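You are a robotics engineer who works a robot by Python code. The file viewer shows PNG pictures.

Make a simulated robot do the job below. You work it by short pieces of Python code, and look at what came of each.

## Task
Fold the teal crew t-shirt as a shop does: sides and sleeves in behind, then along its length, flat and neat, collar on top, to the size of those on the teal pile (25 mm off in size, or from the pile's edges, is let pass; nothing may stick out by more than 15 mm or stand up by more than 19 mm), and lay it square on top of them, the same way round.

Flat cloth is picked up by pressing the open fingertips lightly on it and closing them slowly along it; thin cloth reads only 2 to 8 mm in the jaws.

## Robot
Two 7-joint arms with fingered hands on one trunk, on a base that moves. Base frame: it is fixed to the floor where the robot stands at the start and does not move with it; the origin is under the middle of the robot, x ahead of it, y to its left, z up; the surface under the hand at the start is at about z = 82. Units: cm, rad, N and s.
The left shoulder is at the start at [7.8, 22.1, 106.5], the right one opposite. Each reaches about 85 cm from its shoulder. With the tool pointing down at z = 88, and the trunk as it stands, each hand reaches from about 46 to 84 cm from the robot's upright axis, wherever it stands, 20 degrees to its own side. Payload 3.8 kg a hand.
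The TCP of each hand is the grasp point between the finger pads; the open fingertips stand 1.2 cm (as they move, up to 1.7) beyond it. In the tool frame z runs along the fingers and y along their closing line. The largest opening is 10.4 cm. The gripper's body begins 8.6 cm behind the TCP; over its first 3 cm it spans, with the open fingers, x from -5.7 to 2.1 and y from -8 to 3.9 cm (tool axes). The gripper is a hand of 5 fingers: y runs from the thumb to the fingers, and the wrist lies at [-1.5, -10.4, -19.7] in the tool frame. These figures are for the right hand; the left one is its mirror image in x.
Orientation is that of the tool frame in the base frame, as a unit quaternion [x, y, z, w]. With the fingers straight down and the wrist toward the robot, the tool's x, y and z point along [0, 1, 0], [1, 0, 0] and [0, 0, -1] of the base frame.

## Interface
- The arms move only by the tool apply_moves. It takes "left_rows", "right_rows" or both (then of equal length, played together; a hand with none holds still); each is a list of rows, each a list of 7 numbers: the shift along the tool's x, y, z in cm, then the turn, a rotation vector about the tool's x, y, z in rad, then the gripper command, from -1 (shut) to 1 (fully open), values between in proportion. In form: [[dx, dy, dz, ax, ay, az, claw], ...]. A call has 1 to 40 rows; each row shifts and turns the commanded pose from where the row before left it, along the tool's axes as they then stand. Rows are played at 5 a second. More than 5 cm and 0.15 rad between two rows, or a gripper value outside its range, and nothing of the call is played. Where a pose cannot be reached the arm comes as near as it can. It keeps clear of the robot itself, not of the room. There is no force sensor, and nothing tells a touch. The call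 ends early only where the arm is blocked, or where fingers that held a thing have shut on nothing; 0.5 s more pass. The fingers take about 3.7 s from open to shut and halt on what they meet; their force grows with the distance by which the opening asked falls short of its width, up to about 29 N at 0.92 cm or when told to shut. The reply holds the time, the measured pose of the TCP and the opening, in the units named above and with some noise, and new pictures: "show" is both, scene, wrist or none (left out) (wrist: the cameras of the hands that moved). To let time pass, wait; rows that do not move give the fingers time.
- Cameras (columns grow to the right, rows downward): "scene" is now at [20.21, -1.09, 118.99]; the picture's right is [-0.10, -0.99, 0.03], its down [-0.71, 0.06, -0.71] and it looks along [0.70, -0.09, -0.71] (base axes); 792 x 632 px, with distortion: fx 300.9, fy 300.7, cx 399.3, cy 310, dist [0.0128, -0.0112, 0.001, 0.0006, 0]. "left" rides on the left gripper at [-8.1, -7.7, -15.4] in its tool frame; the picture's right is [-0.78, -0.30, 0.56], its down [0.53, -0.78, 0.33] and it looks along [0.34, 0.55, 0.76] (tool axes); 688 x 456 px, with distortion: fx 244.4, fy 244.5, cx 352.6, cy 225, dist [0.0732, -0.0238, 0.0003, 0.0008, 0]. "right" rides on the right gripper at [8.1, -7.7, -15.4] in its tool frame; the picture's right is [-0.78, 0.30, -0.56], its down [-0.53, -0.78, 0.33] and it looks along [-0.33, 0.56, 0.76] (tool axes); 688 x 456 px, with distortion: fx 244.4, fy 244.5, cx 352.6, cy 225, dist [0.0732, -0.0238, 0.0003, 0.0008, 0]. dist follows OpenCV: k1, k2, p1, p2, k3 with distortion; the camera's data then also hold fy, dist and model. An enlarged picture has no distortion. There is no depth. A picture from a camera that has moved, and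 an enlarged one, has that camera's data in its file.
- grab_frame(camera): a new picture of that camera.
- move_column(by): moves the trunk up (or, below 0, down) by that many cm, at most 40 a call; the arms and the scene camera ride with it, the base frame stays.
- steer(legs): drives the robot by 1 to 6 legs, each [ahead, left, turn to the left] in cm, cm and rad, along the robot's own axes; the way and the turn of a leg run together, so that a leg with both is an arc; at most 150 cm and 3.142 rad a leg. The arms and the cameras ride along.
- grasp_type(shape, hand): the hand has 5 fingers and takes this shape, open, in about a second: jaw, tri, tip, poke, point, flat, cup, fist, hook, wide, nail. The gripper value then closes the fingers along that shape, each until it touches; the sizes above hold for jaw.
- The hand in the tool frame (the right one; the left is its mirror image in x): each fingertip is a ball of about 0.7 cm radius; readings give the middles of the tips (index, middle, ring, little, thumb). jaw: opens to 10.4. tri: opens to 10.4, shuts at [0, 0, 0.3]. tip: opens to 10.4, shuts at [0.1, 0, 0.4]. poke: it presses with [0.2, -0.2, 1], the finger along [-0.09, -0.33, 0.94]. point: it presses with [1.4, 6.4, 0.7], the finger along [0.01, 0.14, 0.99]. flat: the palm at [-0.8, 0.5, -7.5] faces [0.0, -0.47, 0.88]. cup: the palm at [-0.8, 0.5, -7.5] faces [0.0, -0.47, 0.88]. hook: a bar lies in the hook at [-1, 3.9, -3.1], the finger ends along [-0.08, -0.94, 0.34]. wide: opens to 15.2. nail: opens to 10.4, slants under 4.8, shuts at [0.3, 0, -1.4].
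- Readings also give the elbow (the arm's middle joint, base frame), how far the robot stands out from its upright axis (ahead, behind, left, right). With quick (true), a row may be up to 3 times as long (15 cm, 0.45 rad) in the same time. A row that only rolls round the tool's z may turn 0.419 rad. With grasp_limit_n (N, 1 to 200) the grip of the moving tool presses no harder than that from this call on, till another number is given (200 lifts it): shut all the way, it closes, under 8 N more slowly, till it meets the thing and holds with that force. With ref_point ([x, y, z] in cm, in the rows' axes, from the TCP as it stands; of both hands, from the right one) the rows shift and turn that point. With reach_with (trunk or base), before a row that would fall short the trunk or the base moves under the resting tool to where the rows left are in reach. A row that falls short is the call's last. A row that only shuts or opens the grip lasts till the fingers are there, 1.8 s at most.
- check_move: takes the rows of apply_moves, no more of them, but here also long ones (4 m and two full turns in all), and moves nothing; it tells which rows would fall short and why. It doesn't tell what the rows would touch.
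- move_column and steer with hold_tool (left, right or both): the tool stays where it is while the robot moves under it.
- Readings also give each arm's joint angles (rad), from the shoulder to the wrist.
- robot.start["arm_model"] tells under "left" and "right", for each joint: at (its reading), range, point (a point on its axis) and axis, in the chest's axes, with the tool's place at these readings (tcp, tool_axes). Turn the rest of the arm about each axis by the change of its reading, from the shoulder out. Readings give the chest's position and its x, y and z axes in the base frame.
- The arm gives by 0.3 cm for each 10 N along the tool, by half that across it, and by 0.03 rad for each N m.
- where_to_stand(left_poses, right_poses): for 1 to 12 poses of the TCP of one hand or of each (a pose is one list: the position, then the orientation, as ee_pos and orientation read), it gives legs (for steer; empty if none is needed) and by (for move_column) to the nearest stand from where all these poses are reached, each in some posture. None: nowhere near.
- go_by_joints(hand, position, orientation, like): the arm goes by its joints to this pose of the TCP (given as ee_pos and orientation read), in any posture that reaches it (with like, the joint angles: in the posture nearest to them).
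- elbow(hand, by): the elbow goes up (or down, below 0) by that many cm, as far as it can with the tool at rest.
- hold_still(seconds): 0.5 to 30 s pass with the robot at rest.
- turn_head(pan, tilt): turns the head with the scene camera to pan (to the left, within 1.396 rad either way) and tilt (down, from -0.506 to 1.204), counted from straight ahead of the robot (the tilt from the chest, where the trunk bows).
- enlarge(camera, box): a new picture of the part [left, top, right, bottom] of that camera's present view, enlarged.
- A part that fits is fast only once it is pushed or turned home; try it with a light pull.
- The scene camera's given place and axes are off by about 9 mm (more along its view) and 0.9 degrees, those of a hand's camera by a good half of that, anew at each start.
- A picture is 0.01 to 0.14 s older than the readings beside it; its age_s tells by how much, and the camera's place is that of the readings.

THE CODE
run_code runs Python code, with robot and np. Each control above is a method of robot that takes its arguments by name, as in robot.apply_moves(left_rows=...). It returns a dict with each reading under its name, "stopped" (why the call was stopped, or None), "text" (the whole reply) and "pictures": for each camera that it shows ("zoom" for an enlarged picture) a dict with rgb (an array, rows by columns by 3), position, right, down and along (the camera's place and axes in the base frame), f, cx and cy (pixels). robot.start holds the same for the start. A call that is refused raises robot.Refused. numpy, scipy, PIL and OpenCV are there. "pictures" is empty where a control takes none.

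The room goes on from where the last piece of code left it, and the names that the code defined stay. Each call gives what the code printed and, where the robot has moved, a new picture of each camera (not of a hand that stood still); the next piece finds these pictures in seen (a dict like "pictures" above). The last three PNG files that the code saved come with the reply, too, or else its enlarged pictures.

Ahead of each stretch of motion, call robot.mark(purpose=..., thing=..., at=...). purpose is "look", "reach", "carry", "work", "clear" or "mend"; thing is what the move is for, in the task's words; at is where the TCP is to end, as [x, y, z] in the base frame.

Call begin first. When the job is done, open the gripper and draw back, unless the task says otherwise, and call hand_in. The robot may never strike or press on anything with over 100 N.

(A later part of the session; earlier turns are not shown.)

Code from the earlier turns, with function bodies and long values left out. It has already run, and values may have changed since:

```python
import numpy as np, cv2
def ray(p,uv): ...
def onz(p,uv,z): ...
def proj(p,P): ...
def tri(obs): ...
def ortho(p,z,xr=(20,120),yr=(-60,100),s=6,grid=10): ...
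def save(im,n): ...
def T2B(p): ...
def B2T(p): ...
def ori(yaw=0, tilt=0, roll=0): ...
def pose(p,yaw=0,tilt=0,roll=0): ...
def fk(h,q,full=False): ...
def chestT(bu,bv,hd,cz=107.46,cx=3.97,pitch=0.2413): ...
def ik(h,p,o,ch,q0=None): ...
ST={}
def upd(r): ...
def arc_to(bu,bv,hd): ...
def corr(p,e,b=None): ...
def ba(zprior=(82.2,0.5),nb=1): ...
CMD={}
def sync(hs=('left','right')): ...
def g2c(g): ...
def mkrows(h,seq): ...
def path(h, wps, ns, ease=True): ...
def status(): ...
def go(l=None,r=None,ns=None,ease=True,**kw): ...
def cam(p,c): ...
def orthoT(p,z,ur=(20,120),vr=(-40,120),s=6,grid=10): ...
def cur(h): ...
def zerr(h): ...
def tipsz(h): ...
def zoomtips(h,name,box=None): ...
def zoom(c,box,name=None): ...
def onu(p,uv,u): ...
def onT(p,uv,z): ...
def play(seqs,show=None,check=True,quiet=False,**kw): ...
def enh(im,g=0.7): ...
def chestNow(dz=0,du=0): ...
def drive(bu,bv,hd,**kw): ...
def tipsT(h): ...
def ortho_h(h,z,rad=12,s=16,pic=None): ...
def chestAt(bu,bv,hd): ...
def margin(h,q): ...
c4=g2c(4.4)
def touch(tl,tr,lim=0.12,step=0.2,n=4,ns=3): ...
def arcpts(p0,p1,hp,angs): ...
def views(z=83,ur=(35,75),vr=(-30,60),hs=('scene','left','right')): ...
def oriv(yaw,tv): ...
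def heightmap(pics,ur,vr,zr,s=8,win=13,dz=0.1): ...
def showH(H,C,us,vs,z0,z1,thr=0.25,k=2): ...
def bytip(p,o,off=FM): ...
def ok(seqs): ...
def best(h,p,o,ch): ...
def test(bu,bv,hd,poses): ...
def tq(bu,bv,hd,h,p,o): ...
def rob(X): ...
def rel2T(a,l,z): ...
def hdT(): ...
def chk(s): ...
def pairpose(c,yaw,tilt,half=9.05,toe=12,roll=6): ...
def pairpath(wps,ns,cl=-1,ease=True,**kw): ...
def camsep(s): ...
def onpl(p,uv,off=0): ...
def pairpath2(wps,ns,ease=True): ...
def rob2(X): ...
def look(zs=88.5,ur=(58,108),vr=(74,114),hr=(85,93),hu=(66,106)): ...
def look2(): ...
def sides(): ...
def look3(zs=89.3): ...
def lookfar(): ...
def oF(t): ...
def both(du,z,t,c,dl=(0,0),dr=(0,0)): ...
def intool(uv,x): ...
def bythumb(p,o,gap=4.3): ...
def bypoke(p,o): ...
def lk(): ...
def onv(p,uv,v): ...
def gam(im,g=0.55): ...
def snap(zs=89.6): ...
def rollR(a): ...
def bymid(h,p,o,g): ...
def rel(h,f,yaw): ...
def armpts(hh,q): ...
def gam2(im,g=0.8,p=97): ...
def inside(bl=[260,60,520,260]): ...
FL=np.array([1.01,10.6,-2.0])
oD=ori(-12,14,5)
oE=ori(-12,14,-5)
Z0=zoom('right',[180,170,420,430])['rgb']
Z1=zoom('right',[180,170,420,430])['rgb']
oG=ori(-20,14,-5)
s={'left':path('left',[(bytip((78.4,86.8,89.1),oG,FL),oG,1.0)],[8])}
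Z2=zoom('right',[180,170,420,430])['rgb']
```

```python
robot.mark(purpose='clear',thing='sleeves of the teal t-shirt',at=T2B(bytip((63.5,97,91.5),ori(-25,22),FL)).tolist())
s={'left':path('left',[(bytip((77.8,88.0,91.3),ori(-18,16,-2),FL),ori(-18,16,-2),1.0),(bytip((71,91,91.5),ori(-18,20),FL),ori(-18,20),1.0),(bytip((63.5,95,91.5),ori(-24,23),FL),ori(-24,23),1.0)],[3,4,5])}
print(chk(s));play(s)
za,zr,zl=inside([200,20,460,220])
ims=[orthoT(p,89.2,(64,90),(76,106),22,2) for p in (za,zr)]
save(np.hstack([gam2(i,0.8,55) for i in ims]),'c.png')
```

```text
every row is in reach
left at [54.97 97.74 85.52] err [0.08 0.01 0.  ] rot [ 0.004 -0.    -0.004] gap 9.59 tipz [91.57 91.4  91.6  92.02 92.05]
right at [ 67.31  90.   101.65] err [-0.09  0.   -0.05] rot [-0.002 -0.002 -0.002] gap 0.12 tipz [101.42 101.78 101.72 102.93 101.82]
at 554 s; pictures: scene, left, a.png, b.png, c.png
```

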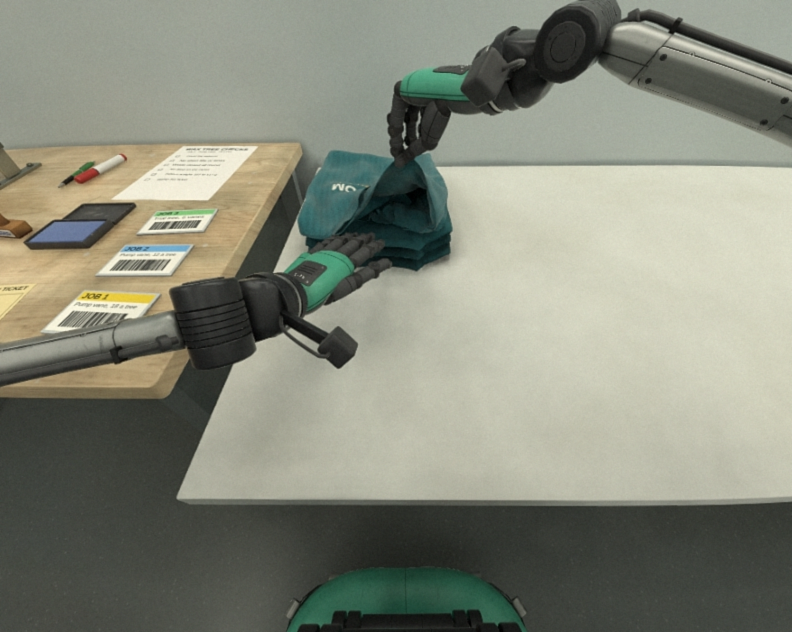

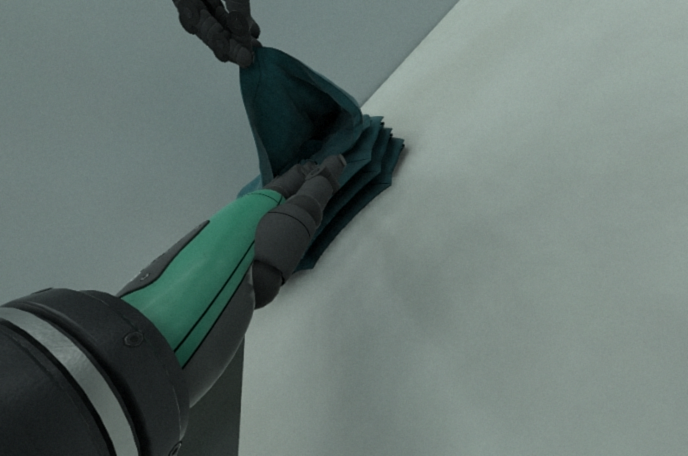

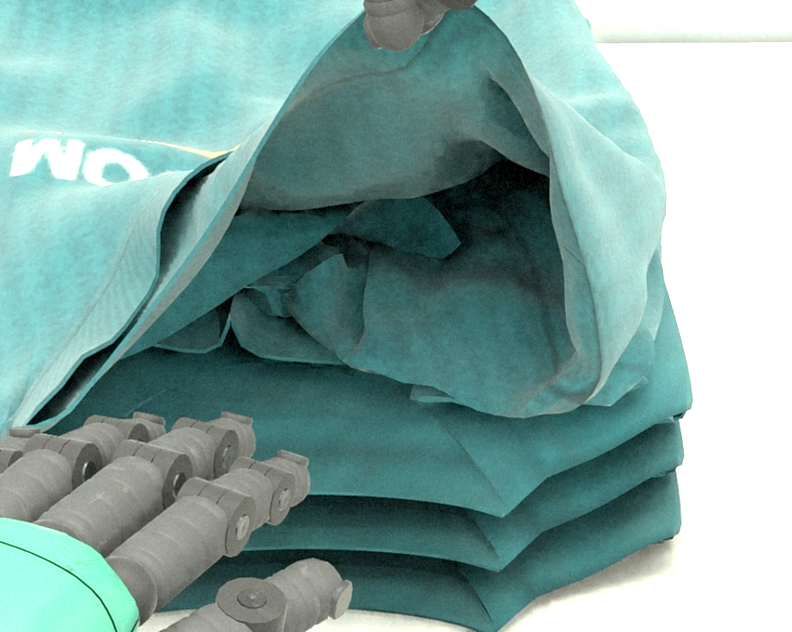

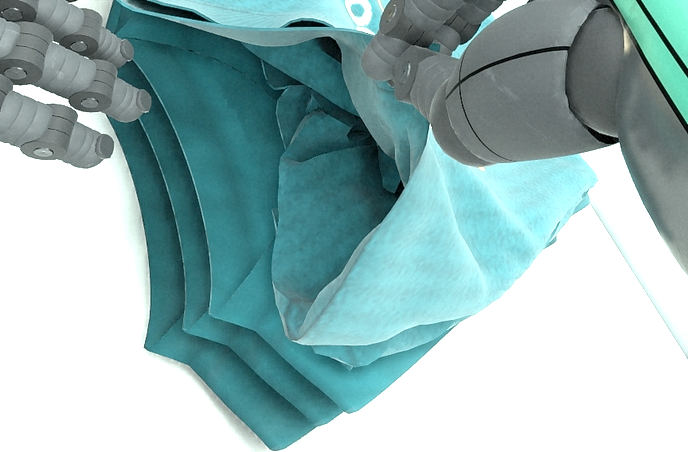

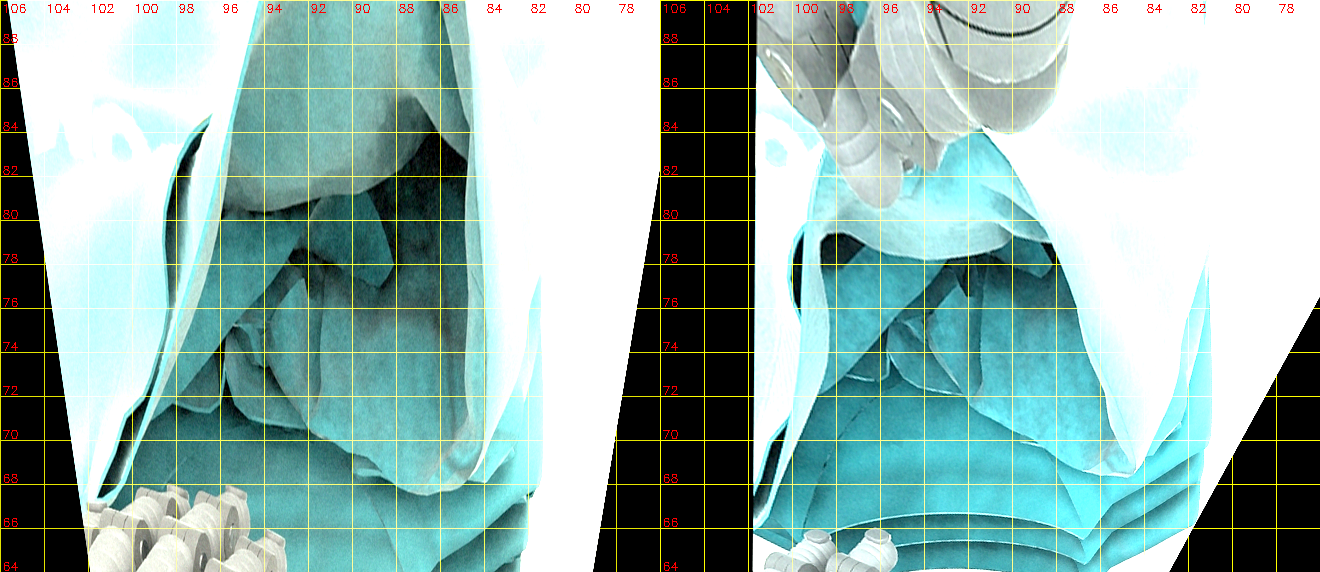

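```python
za=zoom('scene',[360,190,430,235]);save(gam2(za['rgb'],0.9,97),'a.png');za=cam(za,'scene')
zr=zoom('right',[295,265,365,345]);save(gam2(zr['rgb'],0.9,85),'b.png');zr=cam(zr,'right')
```

```text
at 554 s; pictures: a.png, b.png
```

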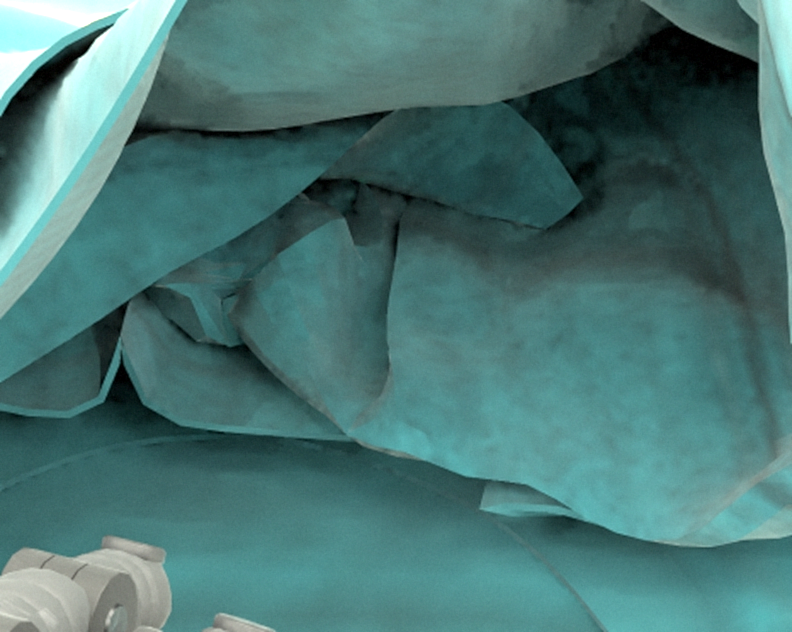

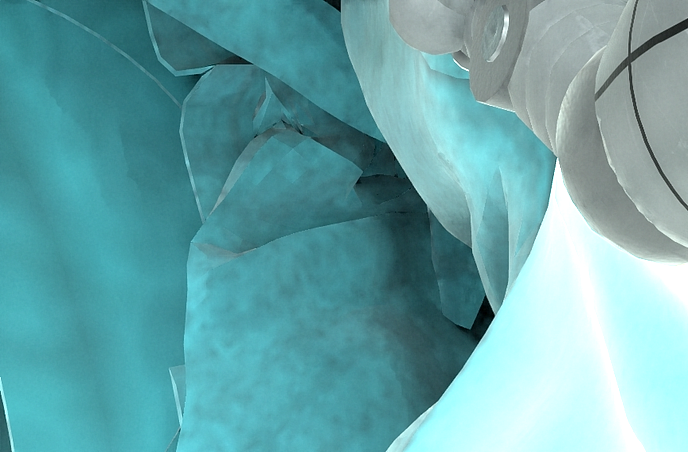

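```python
for n,obs in [('R sleeve peak',[(za,(343,216)),(zr,(362,172))]),('R shoulder',[(za,(347,435)),(zr,(191,242))]),('seam mid',[(za,(390,375)),(zr,(238,253))]),('seam far',[(za,(405,205)),(zr,(405,212))]),('sleeve kink',[(za,(230,315)),(zr,(262,135))]),('hem ruck',[(za,(130,300)),(zr,(252,65))]),('hem ruck2',[(za,(122,345)),(zr,(212,68))]),('cuff a',[(za,(545,229)),(zr,(443,316))]),('cuff b',[(za,(582,198)),(zr,(470,328))]),('L ruck',[(za,(318,178)),(zr,(383,142))]),('hem flap',[(za,(481,512)),(zr,(170,368))])]:
    X,e=tri(obs);print(n,B2T(X).round(2),e)
```

```text
R sleeve peak [76.44 92.19 89.76] [np.float64(0.0), np.float64(0.0)]
R shoulder [72.44 92.16 88.13] [np.float64(0.04), np.float64(0.04)]
seam mid [72.77 91.42 89.  ] [np.float64(0.01), np.float64(0.01)]
seam far [77.72 91.16 89.25] [np.float64(0.01), np.float64(0.01)]
sleeve kink [75.17 94.06 88.66] [np.float64(0.05), np.float64(0.05)]
hem ruck [75.8  95.81 88.63] [np.float64(0.0), np.float64(0.0)]
hem ruck2 [74.69 95.92 88.48] [np.float64(0.04), np.float64(0.04)]
cuff a [78.02 88.74 88.62] [np.float64(0.01), np.float64(0.01)]
cuff b [77.98 88.15 89.23] [np.float64(0.02), np.float64(0.02)]
L ruck [77.16 92.63 90.08] [np.float64(0.02), np.float64(0.02)]
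hem flap [71.35 89.99 87.37] [np.float64(0.04), np.float64(0.04)]
at 554 s; pictures: none, as the robot has not moved
```

```python
robot.mark(purpose='carry',thing='collar of the teal t-shirt',at=T2B([66.3,88.2,90.2]).tolist())
s={'left':path('left',[((54,104,90),ori(-28,18),1.0),((58,110,97),ori(-30,10),1.0),((64,110,102),ori(-32,4),1.0)],[6,5,6]),
   'right':path('right',[((66.8,88.4,98),ori(42,28),-1),((66.0,87.6,93.5),ori(32,38),-1),((66.2,88.1,90.3),ori(24,46),-1)],[6,5,6])}
print(chk(s),camsep(s).min());play(s)
za=zoom('scene',[270,140,480,300]);save(enh(za['rgb']),'a.png');za=cam(za,'scene')
zl=zoom('left',[300,40,640,340]);save(enh(zl['rgb']),'c.png');zl=cam(zl,'left')
zr=zoom('right',[120,110,450,370]);save(enh(zr['rgb']),'b.png');zr=cam(zr,'right')
```

```text
every row is in reach 21.5
left at [ 64.1  109.99 102.02] err [ 0.1  -0.01  0.02] rot [0.001 0.003 0.003] gap 9.59 tipz [105.2  104.63 105.1  106.3  107.09]
right at [66.09 88.12 90.33] err [-0.11  0.02  0.03] rot [0.    0.004 0.004] gap 0.12 tipz [90.11 90.89 90.46 91.47 90.56]
at 558 s; pictures: scene, right, left, a.png, c.png, b.png
```

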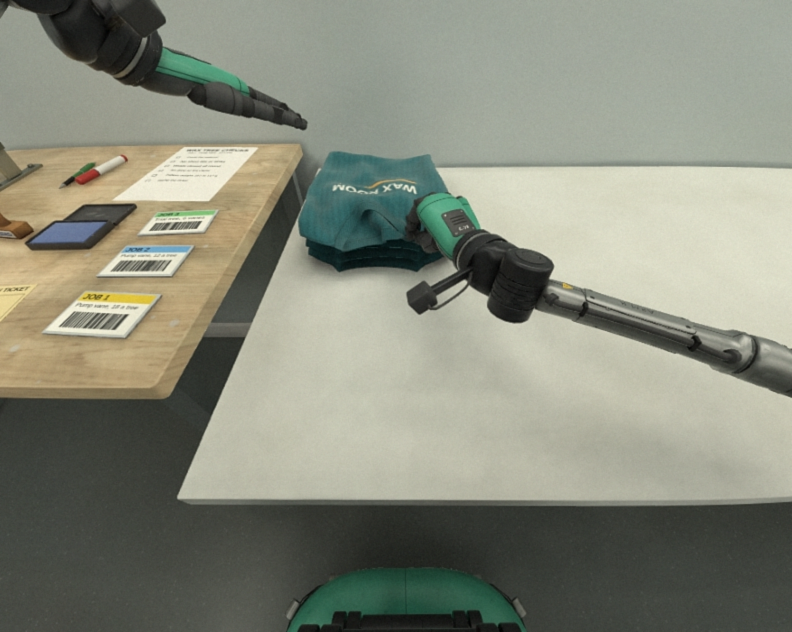

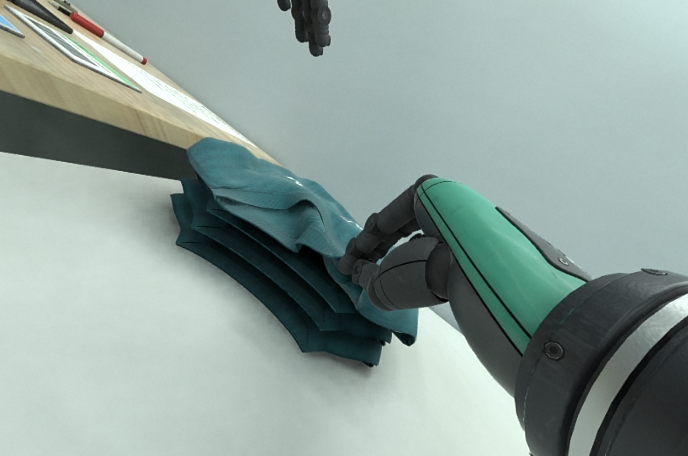

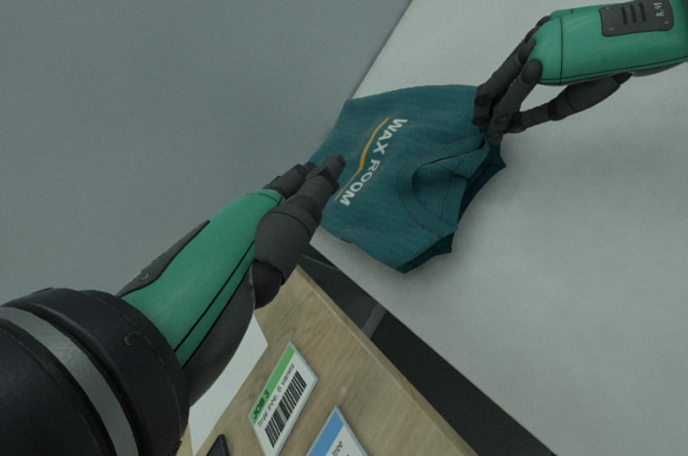

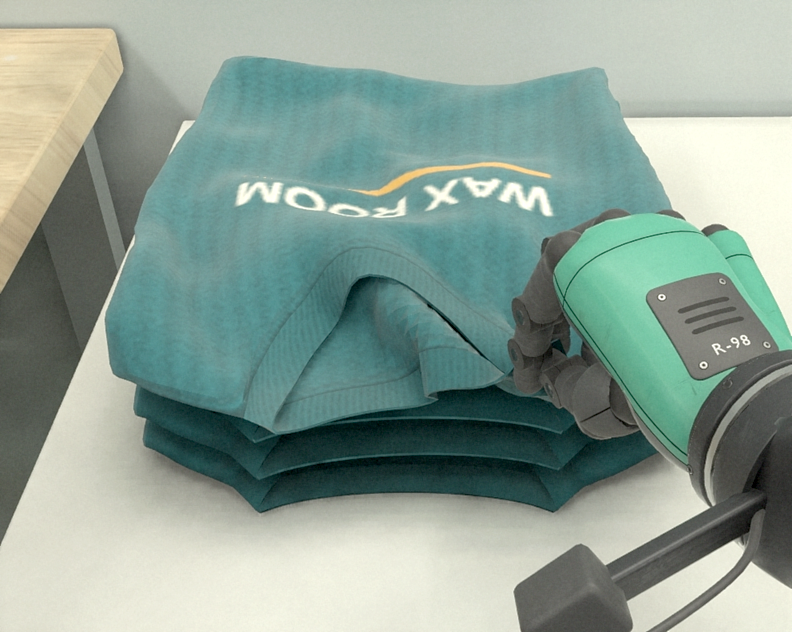

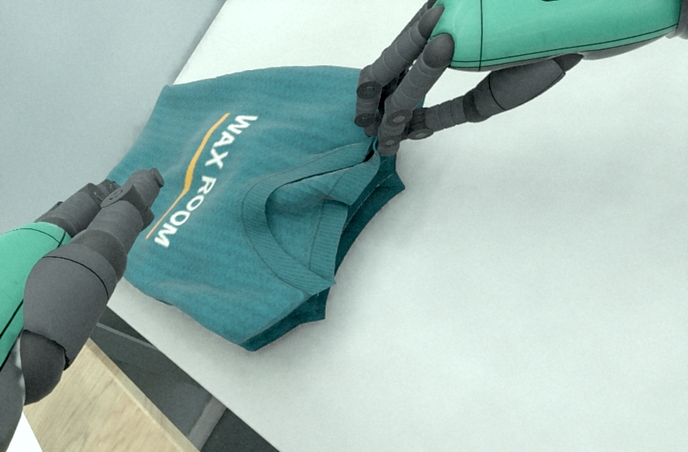

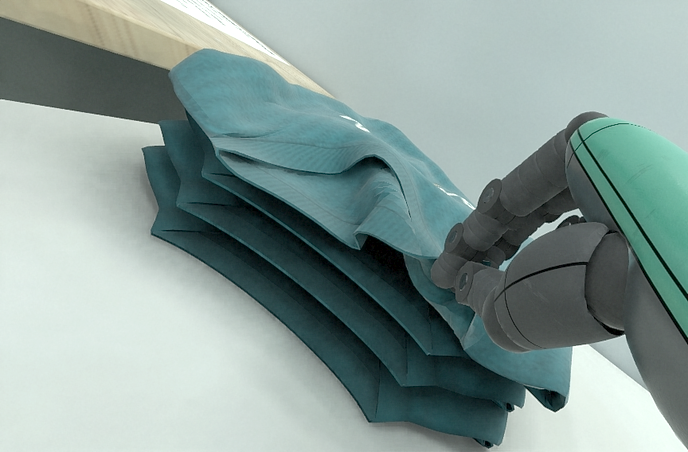

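```python
for n,obs in [('neckL',[(za,(277,433)),(zl,(332,283)),(zr,(215,152))]),('cornerL',[(za,(113,375)),(zl,(250,351))]),('pile tipL',[(za,(254,441)),(zr,(203,170))]),('pile3 tipL',[(za,(259,512)),(zl,(325,320)),(zr,(151,234))]),('pile3 tipR',[(za,(555,512)),(zl,(405,189)),(zr,(370,421))])]:
    X,e=tri(obs);print(n,B2T(X).round(2),e)
print([onT(zr,(557,411),z) for z in (86,87,88)],[onT(zr,(571,395),z) for z in (87,88,89)])
save(np.hstack([enh(orthoT(p,89.5,(60,106),(74,114),16,2)) for p in (za,zl)]),'v.png')
```

```text
neckL [ 64.73 100.01  87.95] [np.float64(0.12), np.float64(0.05), np.float64(0.08)]
cornerL [ 67.47 107.85  88.94] [np.float64(0.23), np.float64(0.23)]
pile tipL [ 67.   101.59  85.82] [np.float64(0.15), np.float64(0.15)]
pile3 tipL [ 66.5  101.88  81.67] [np.float64(0.13), np.float64(0.16), np.float64(0.24)]
pile3 tipR [66.07 87.33 81.94] [np.float64(0.07), np.float64(0.05), np.float64(0.1)]
[array([[71.67349257, 79.0223412 , 86.        ]]), array([[69.04218037, 80.06882615, 87.        ]]), array([[66.41086817, 81.1153111 , 88.        ]])] [array([[72.40947268, 78.72556993, 87.        ]]), array([[69.37149395, 79.93427939, 88.        ]]), array([[66.33351522, 81.14298885, 89.        ]])]
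at 558 s; pictures: v.png
```

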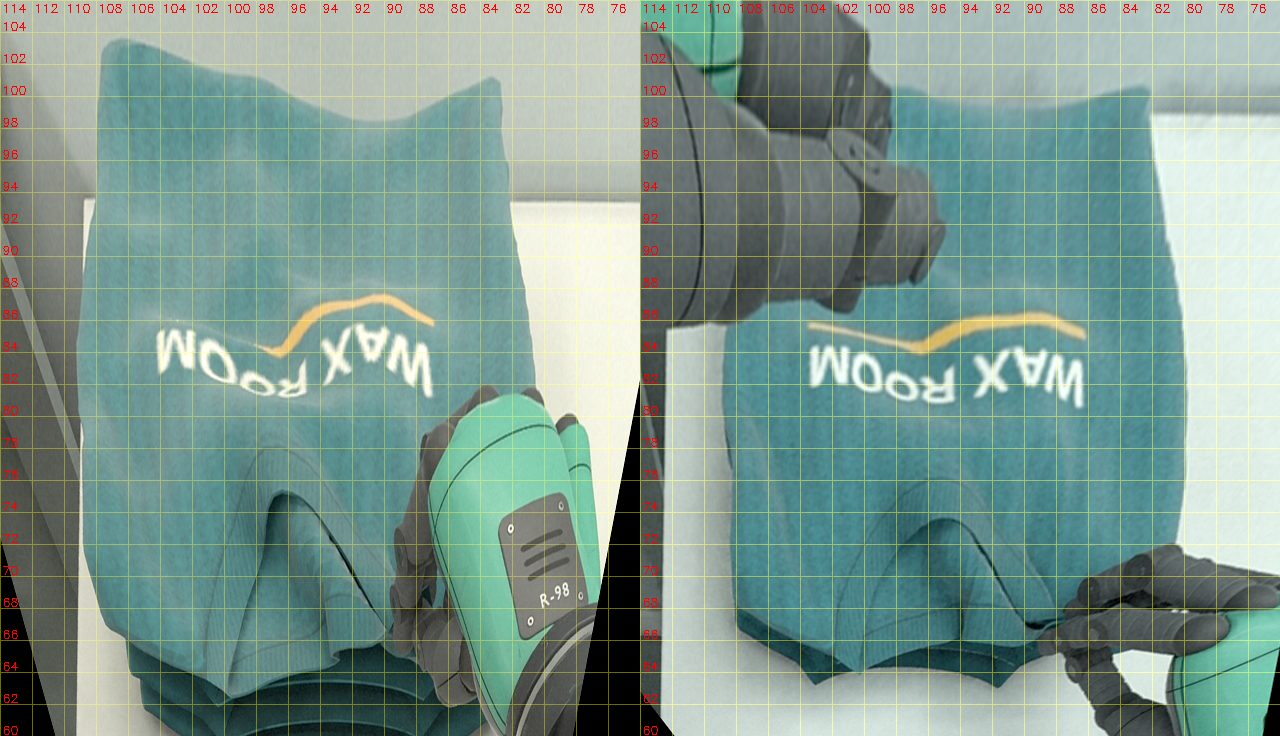

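```python
oH=ori(-28,10,5)
T=B2T(oH.apply(np.array(ST['left_fingertips'])));print((T-T[1]).round(1).tolist())
robot.mark(purpose='work',thing='collar of the teal t-shirt: pull it flat',at=T2B(bytip((73.0,103.7,88.75),oH,FL)).tolist())
s={'left':path('left',[(bytip((71.8,102.5,95),oH,FL),oH,1.0),(bytip((71.8,101.4,88.75),oH,FL),oH,1.0)],[6,6]),
   'right':path('right',[((66.3,88.0,90.2),ori(28,46),-1)],[12])}
print(chk(s),camsep(s).min());play(s);print(tipsT('left').round(2))
s={'left':path('left',[(bytip((73.0,103.7,88.75),oH,FL),oH,1.0)],[8])};play(s);print(tipsT('left').round(2))
za=zoom('scene',[270,140,480,300]);save(enh(za['rgb']),'a.png');za=cam(za,'scene')
zl=zoom('left',[200,20,500,260]);save(enh(zl['rgb']),'c.png');zl=cam(zl,'left')
zr=zoom('right',[120,110,450,370]);save(enh(zr['rgb']),'b.png');zr=cam(zr,'right')
```

```text
[[-2.0, -1.4, 0.3], [0.0, 0.0, 0.0], [0.3, 2.3, 0.6], [-0.8, 5.4, 1.7], [-7.1, -2.3, 1.4]]
every row is in reach 14.7
left at [ 62.58 105.38  84.97] err [ 0.06 -0.02  0.11] rot [-0.006 -0.005  0.   ] gap 9.59 tipz [89.1  89.04 89.4  90.53 90.26]
right at [66.2  88.09 90.2 ] err [-0.1   0.09  0.  ] rot [0.002 0.004 0.003] gap 0.12 tipz [90.09 90.76 90.33 91.34 90.43]
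[[ 69.84 100.05  89.1 ]
 [ 71.95 101.47  89.04]
 [ 72.15 103.82  89.4 ]
 [ 71.06 106.86  90.53]
 [ 64.72  99.15  90.26]]
left at [ 63.82 107.64  85.04] err [ 0.11 -0.06  0.18] rot [-0.001 -0.009 -0.008] gap 9.59 tipz [89.17 88.97 89.51 90.64 90.31]
right at [66.16 88.05 90.23] err [-0.14  0.05  0.03] rot [0.001 0.002 0.003] gap 0.12 tipz [90.12 90.79 90.36 91.37 90.46]
[[ 71.02 102.24  89.17]
 [ 73.   103.55  88.97]
 [ 73.35 105.99  89.51]
 [ 72.29 109.04  90.64]
 [ 65.89 101.38  90.31]]
at 563 s; pictures: scene, right, left, a.png, c.png, b.png
```

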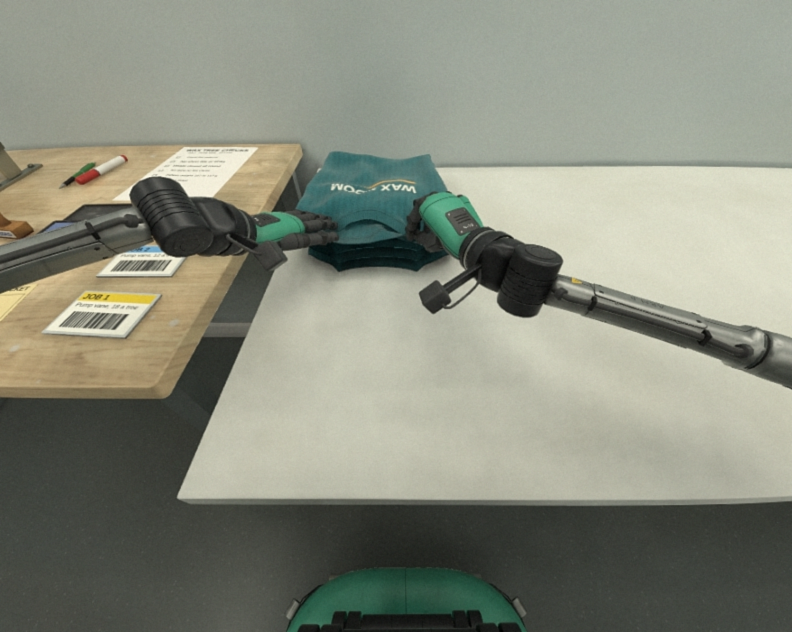

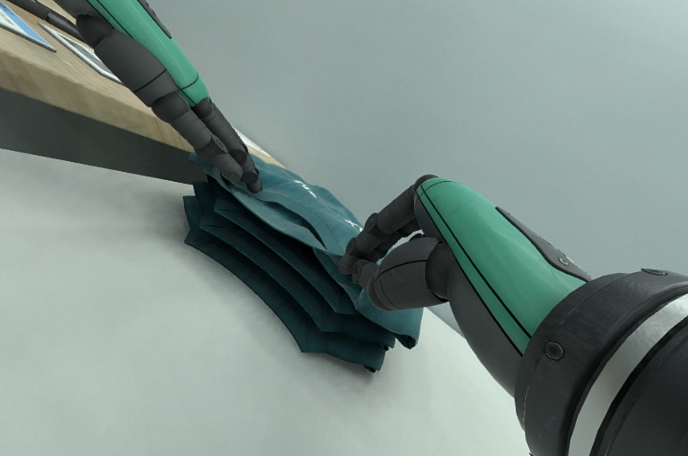

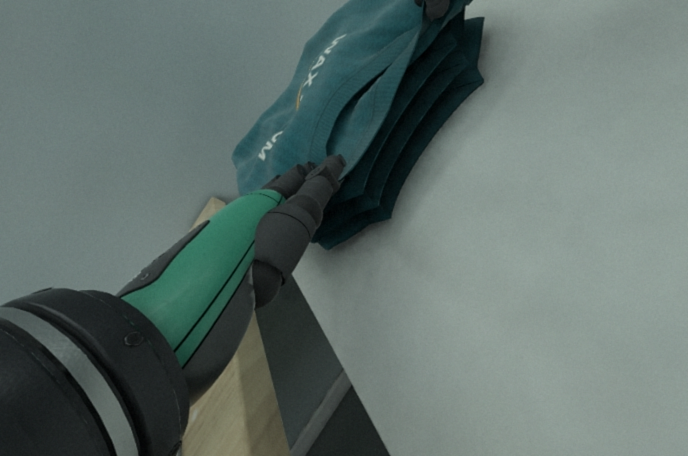

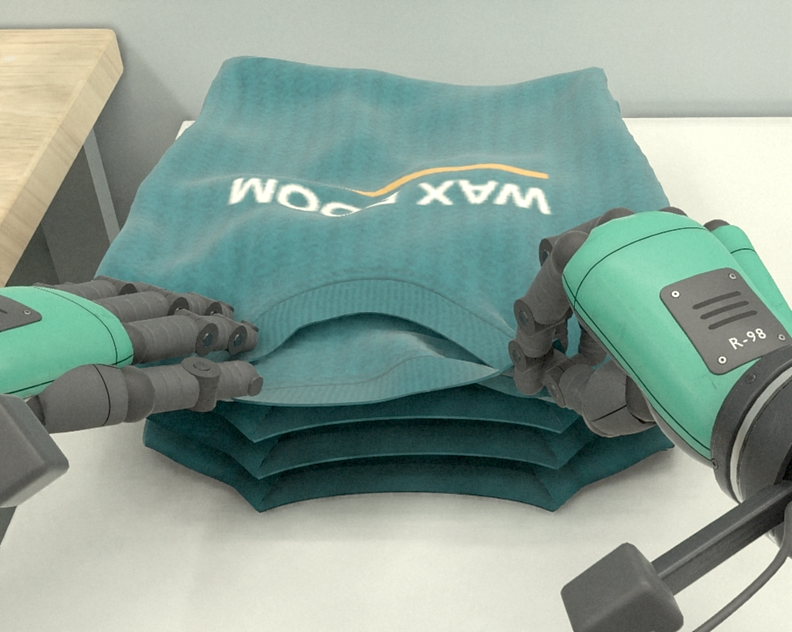

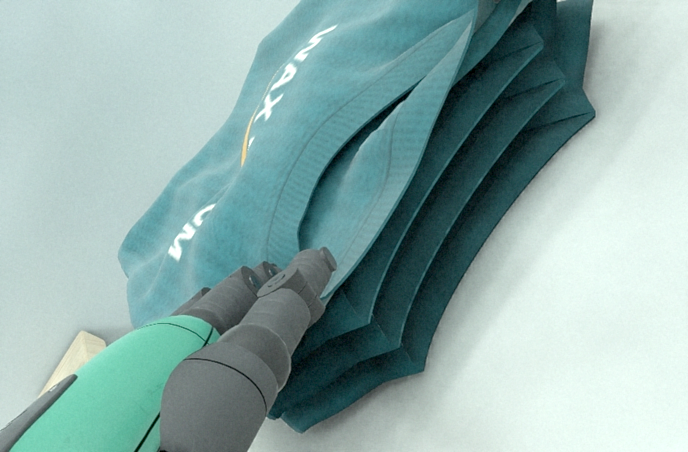

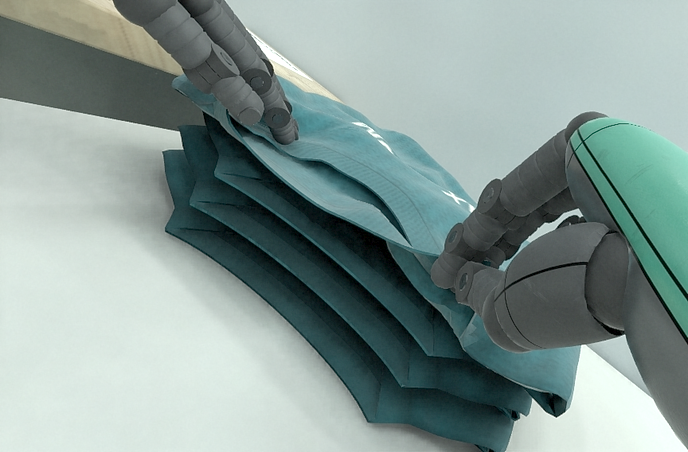

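```python
oT2=ori(28,46);th=tipsT('right')[4];print(th)
robot.mark(purpose='clear',thing='collar of the teal t-shirt',at=T2B([76,82,102]).tolist())
s={'right':path('right',[(bythumb((65.7,87.9,88.6),oT2,1.6),oT2,g2c(1.6)),(bythumb((65.4,87.8,86.3),oT2,4.4),oT2,c4),(bythumb((62.4,86.6,86.3),oT2,4.4),oT2,c4)],[4,5,3],ease=False)}
print(chk(s));play(s,quiet=True)
pL=B2T(CMD['left']['p'])
s={'left':path('left',[(pL+[0,0,4.5],oH,1.0),((68,106,97),ori(-24,2),1.0),((75,103,102),ori(-20,-4),1.0)],[4,6,6]),
   'right':path('right',[((62.5,85,94),ori(28,36),c4),((69,83,100),ori(25,12),c4),((75,82,102),ori(22,-4),c4)],[4,6,6])}
print(chk(s),camsep(s).min());play(s)
R=look3()
```

```text
[66.3793551  87.90088191 90.45781365]
every row is in reach
every row is in reach 10.6
left at [ 75.07 102.97 102.07] err [ 0.07 -0.03  0.07] rot [0.003 0.003 0.003] gap 9.59 tipz [103.91 103.25 103.78 105.29 106.33]
right at [ 74.96  82.05 102.02] err [-0.04  0.05  0.02] rot [-0.     0.001  0.003] gap 4.23 tipz [101.38 101.47 101.82 102.99 101.93]
[array([ 65.6,  97.2, 118.2]), array([ 65.3,  87.1, 118.1])]
at 570 s; pictures: scene, right, left, v.png, h.png, a.png
```

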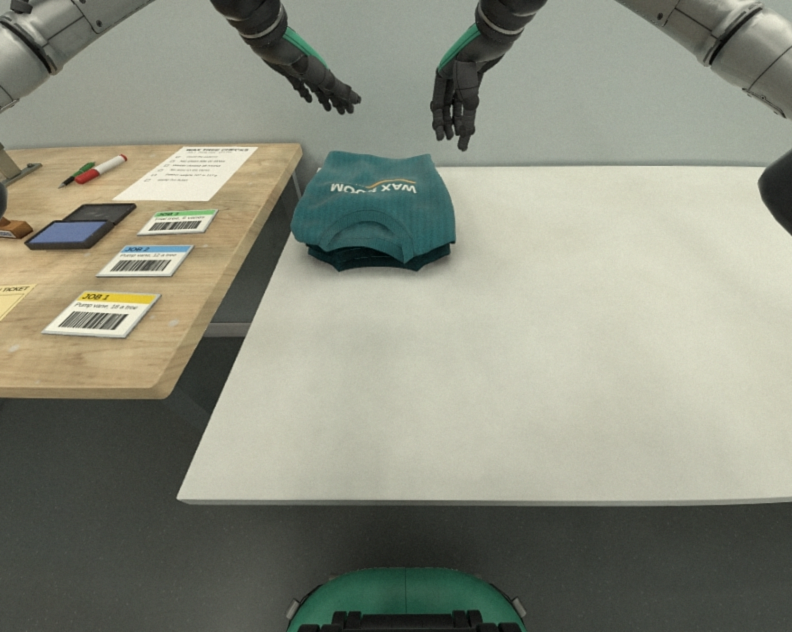

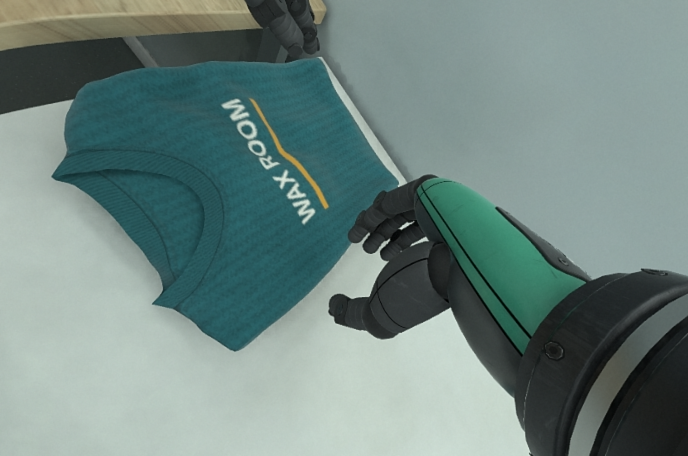

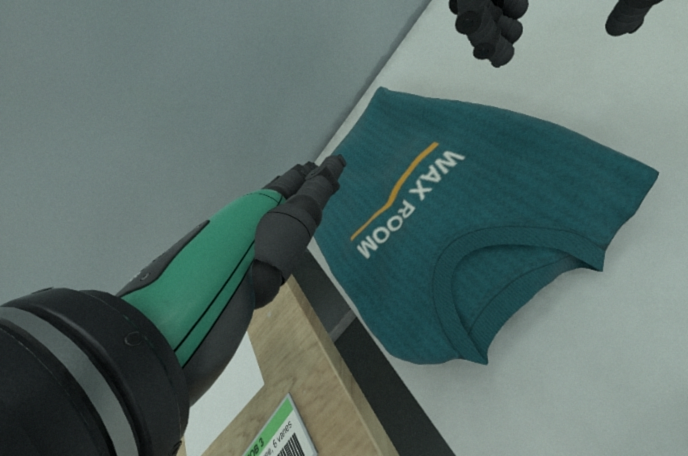

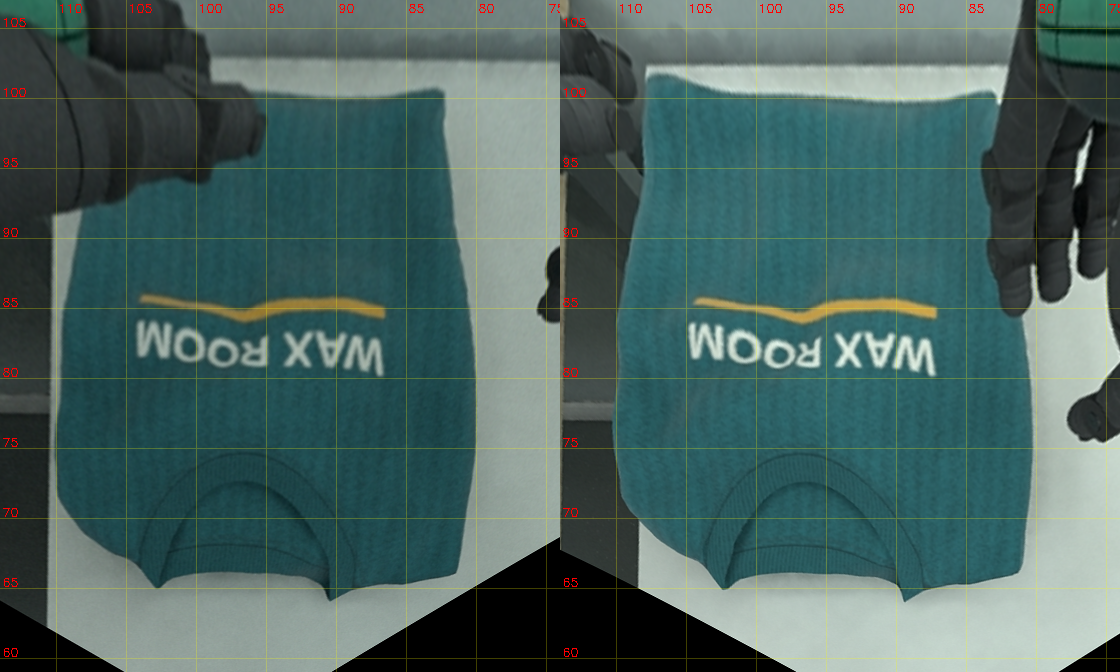

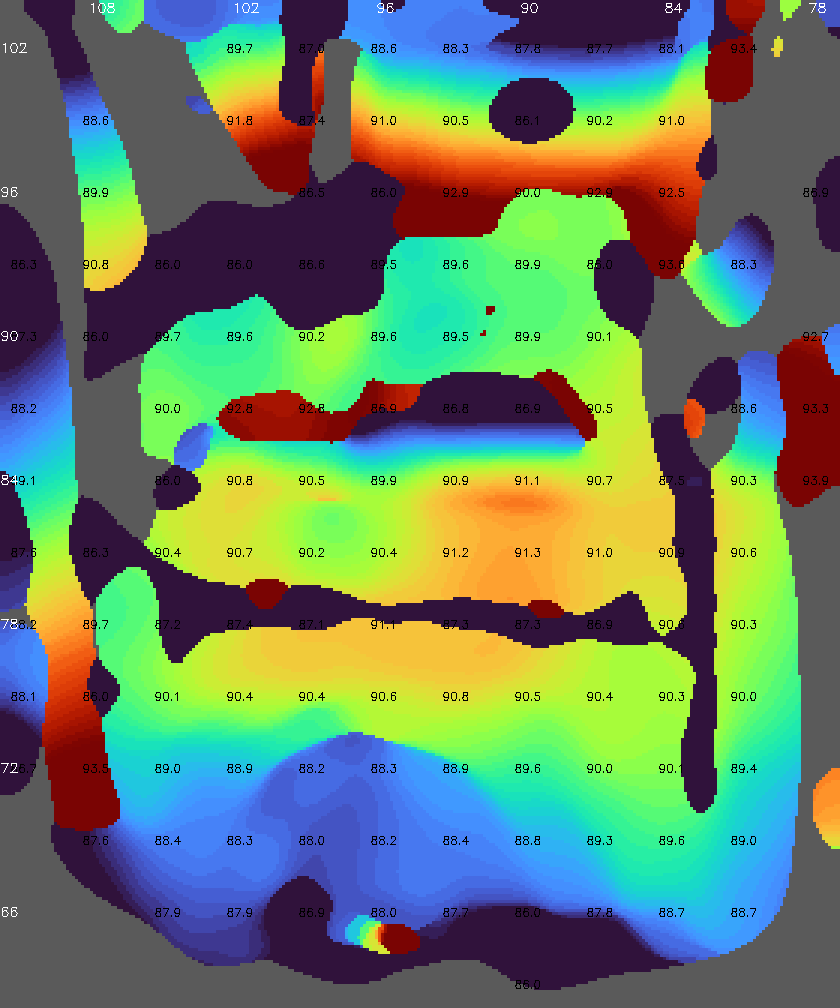

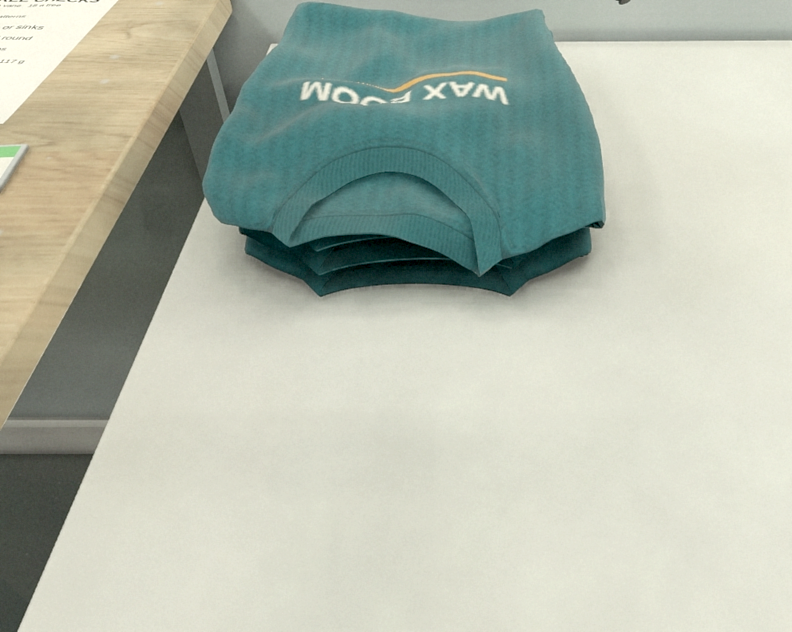

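```python
P=R[0];PP0=P
for n,a,b in [('neckL',(486,364),(52,177)),('neckR',(602,271),(152,303)),('cornerR',(659,172),(236,351)),('farR',(381,87),(398,183))]:
    X,e=tri([(P['left'],a),(P['right'],b)]);print(n,B2T(X).round(2),e)
robot.mark(purpose='reach',thing='far end of the teal t-shirt',at=T2B([86,102,85]).tolist())
upd(robot.grasp_type(shape='flat',hand='right'));CMD['right']['c']=1.0
drive(13.5,90.3,0);sync()
oI=ori(-18,6,3);oJ=ori(18,6,-3)
FR=np.array([-1.01,10.6,-2.0])
for h,o in (('left',oI),('right',oJ)):
    T=B2T(o.apply(np.array(ST[h+'_fingertips'])));print((T-T[1]).round(1).tolist())
s={'left':path('left',[(bytip((95.6,102.6,92.5),oI,FL),oI,1.0)],[8]),'right':path('right',[(bytip((95.6,87.2,92.5),oJ,FR),oJ,1.0)],[8])}
print(chk(s),camsep(s).min())
```

```text
neckL [ 64.96 103.15  87.75] [np.float64(0.05), np.float64(0.05)]
neckR [63.94 89.71 86.1 ] [np.float64(0.02), np.float64(0.02)]
cornerR [66.16 81.08 88.62] [np.float64(0.08), np.float64(0.08)]
farR [98.1  83.27 91.  ] [np.float64(0.02), np.float64(0.02)]
base [13.3  90.08] -0.06 None
left at [ 85.28 103.2  102.17] err [0.18 0.52 0.17] rot [0.002 0.001 0.006] gap 9.59 tipz [104.03 103.37 103.89 105.4  106.45]
right at [ 85.19  82.31 102.12] err [0.16 0.63 0.12] rot [-0.001 -0.001  0.006] gap 9.59 tipz [103.92 103.19 103.8  105.22 106.35]
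[[-1.8, -1.7, 0.4], [0.0, 0.0, 0.0], [-0.1, 2.4, 0.5], [-1.6, 5.2, 1.7], [-6.5, -3.5, 1.9]]
[[-1.7, 1.9, 0.4], [0.0, 0.0, 0.0], [-0.3, -2.2, 0.5], [-1.7, -5.1, 1.7], [-6.5, 3.4, 2.0]]
every row is in reach 8.8
at 573 s; pictures: scene, right, left
```

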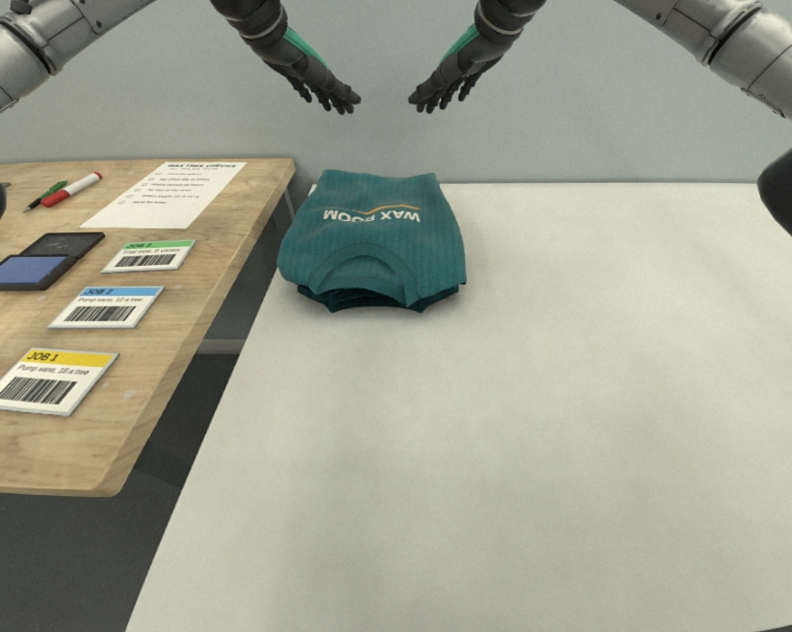

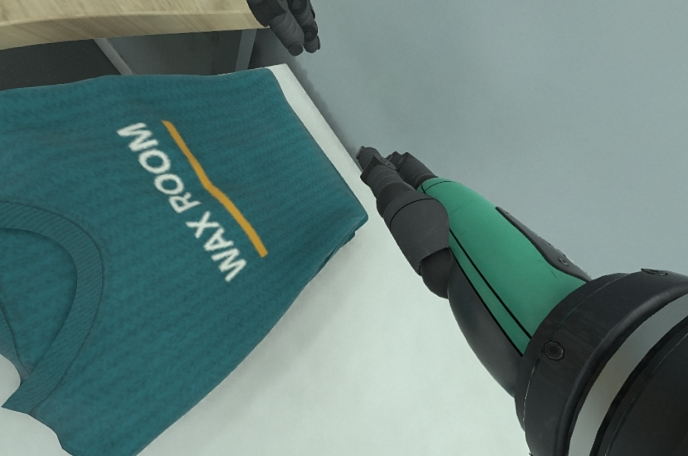

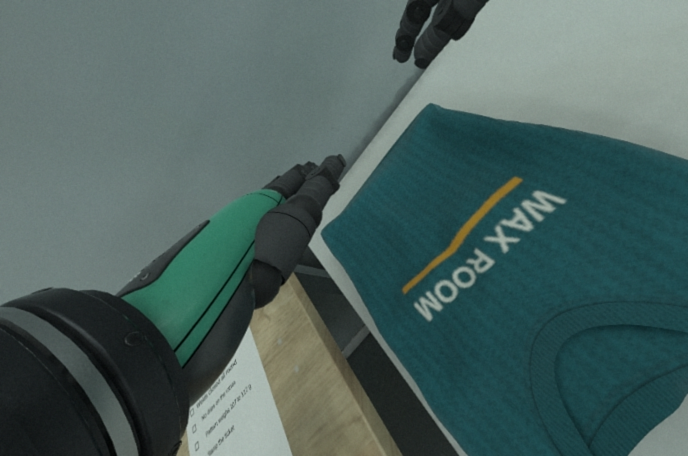

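```python
P1={h:cam(robot.grab_frame(camera=h)['pictures'][h],h) for h in ('left','right')}
for z in (90.0,91.0):
    save(np.hstack([enh(orthoT(p,z,(90,108),(78,112),14,2)) for p in (PP0['right'],P1['right'],P1['left'])]),'z%d.png'%z)
for n,obs in [('farR',[(PP0['left'],(381,87)),(P1['left'],(431,103)),(P1['right'],(367,219))]),('farL',[(PP0['right'],(320,58)),(P1['left'],(321,232)),(P1['right'],(268,68))])]:
    X,e=tri(obs);print(n,B2T(X).round(2),e)
zr=zoom('right',[290,170,400,290]);save(enh(zr['rgb']),'b.png');zr=cam(zr,'right')
```

```text
farR [99.95 82.33 89.29] [np.float64(0.14), np.float64(0.01), np.float64(0.13)]
farL [ 99.6  106.44  91.27] [np.float64(0.21), np.float64(0.12), np.float64(0.2)]
at 573 s; pictures: z90.png, z91.png, b.png
```

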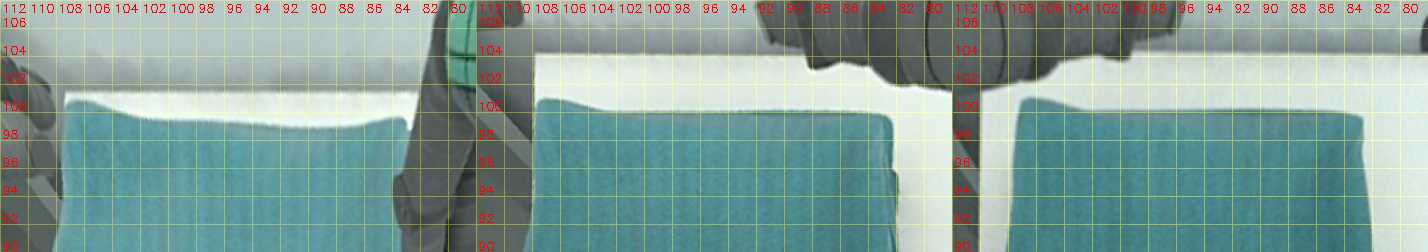

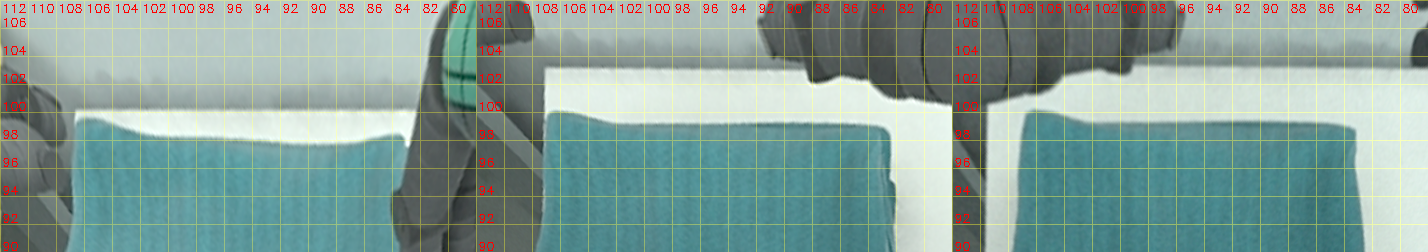

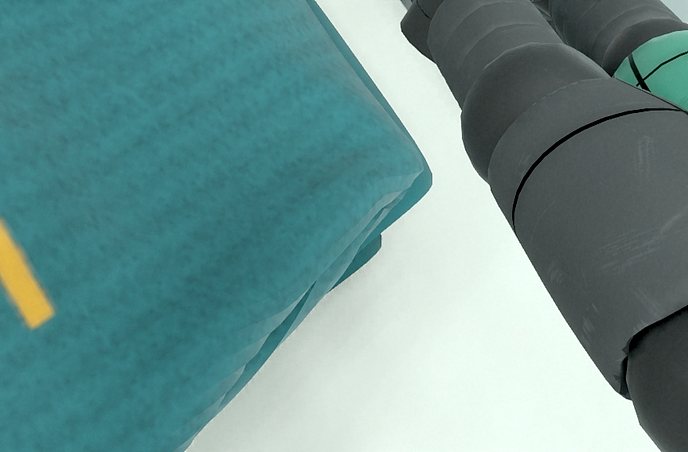

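```python
oI=ori(-21,7,2);oJ=ori(21,7,-2)
s={'left':path('left',[(bytip((95.6,102.8,93),oI,FL),oI,1.0),(bytip((95.8,102.8,89.1),oI,FL),oI,1.0)],[7,5]),'right':path('right',[(bytip((95.6,86.8,93),oJ,FR),oJ,1.0),(bytip((95.8,86.8,89.1),oJ,FR),oJ,1.0)],[7,5])}
print(chk(s),camsep(s));play(s);print(tipsT('left').round(1),tipsT('right').round(1))
def snap2():
    z=cam(zoom('scene',[240,150,500,330]),'scene');return z,orthoT(z,89.6,(58,108),(74,114),14,2)
S7,O7=snap2();save(enh(S7['rgb']),'a.png')
```

```text
every row is in reach [10.6 10.9 11.3 11.6 11.9 12.1 12.3 12.3 12.3 12.3 12.3 12.3]
left at [ 85.96 105.59  85.9 ] err [ 0.08 -0.01  0.11] rot [ 0.002 -0.009 -0.001] gap 0.0 tipz [89.55 89.37 89.72 90.87 91.13]
right at [85.95 84.02 85.81] err [0.07 0.03 0.02] rot [ 0.002 -0.004  0.003] gap 9.59 tipz [89.43 89.19 89.47 90.54 90.99]
[[ 94.2 101.   89.6]
 [ 96.1 102.8  89.4]
 [ 95.9 105.2  89.7]
 [ 94.6 108.1  90.9]
 [ 89.1  99.8  91.1]] [[94.1 88.5 89.4]
 [96.  86.8 89.2]
 [95.8 84.5 89.5]
 [94.4 81.6 90.5]
 [89.2 89.7 91. ]]
at 576 s; pictures: scene, right, left, a.png
```

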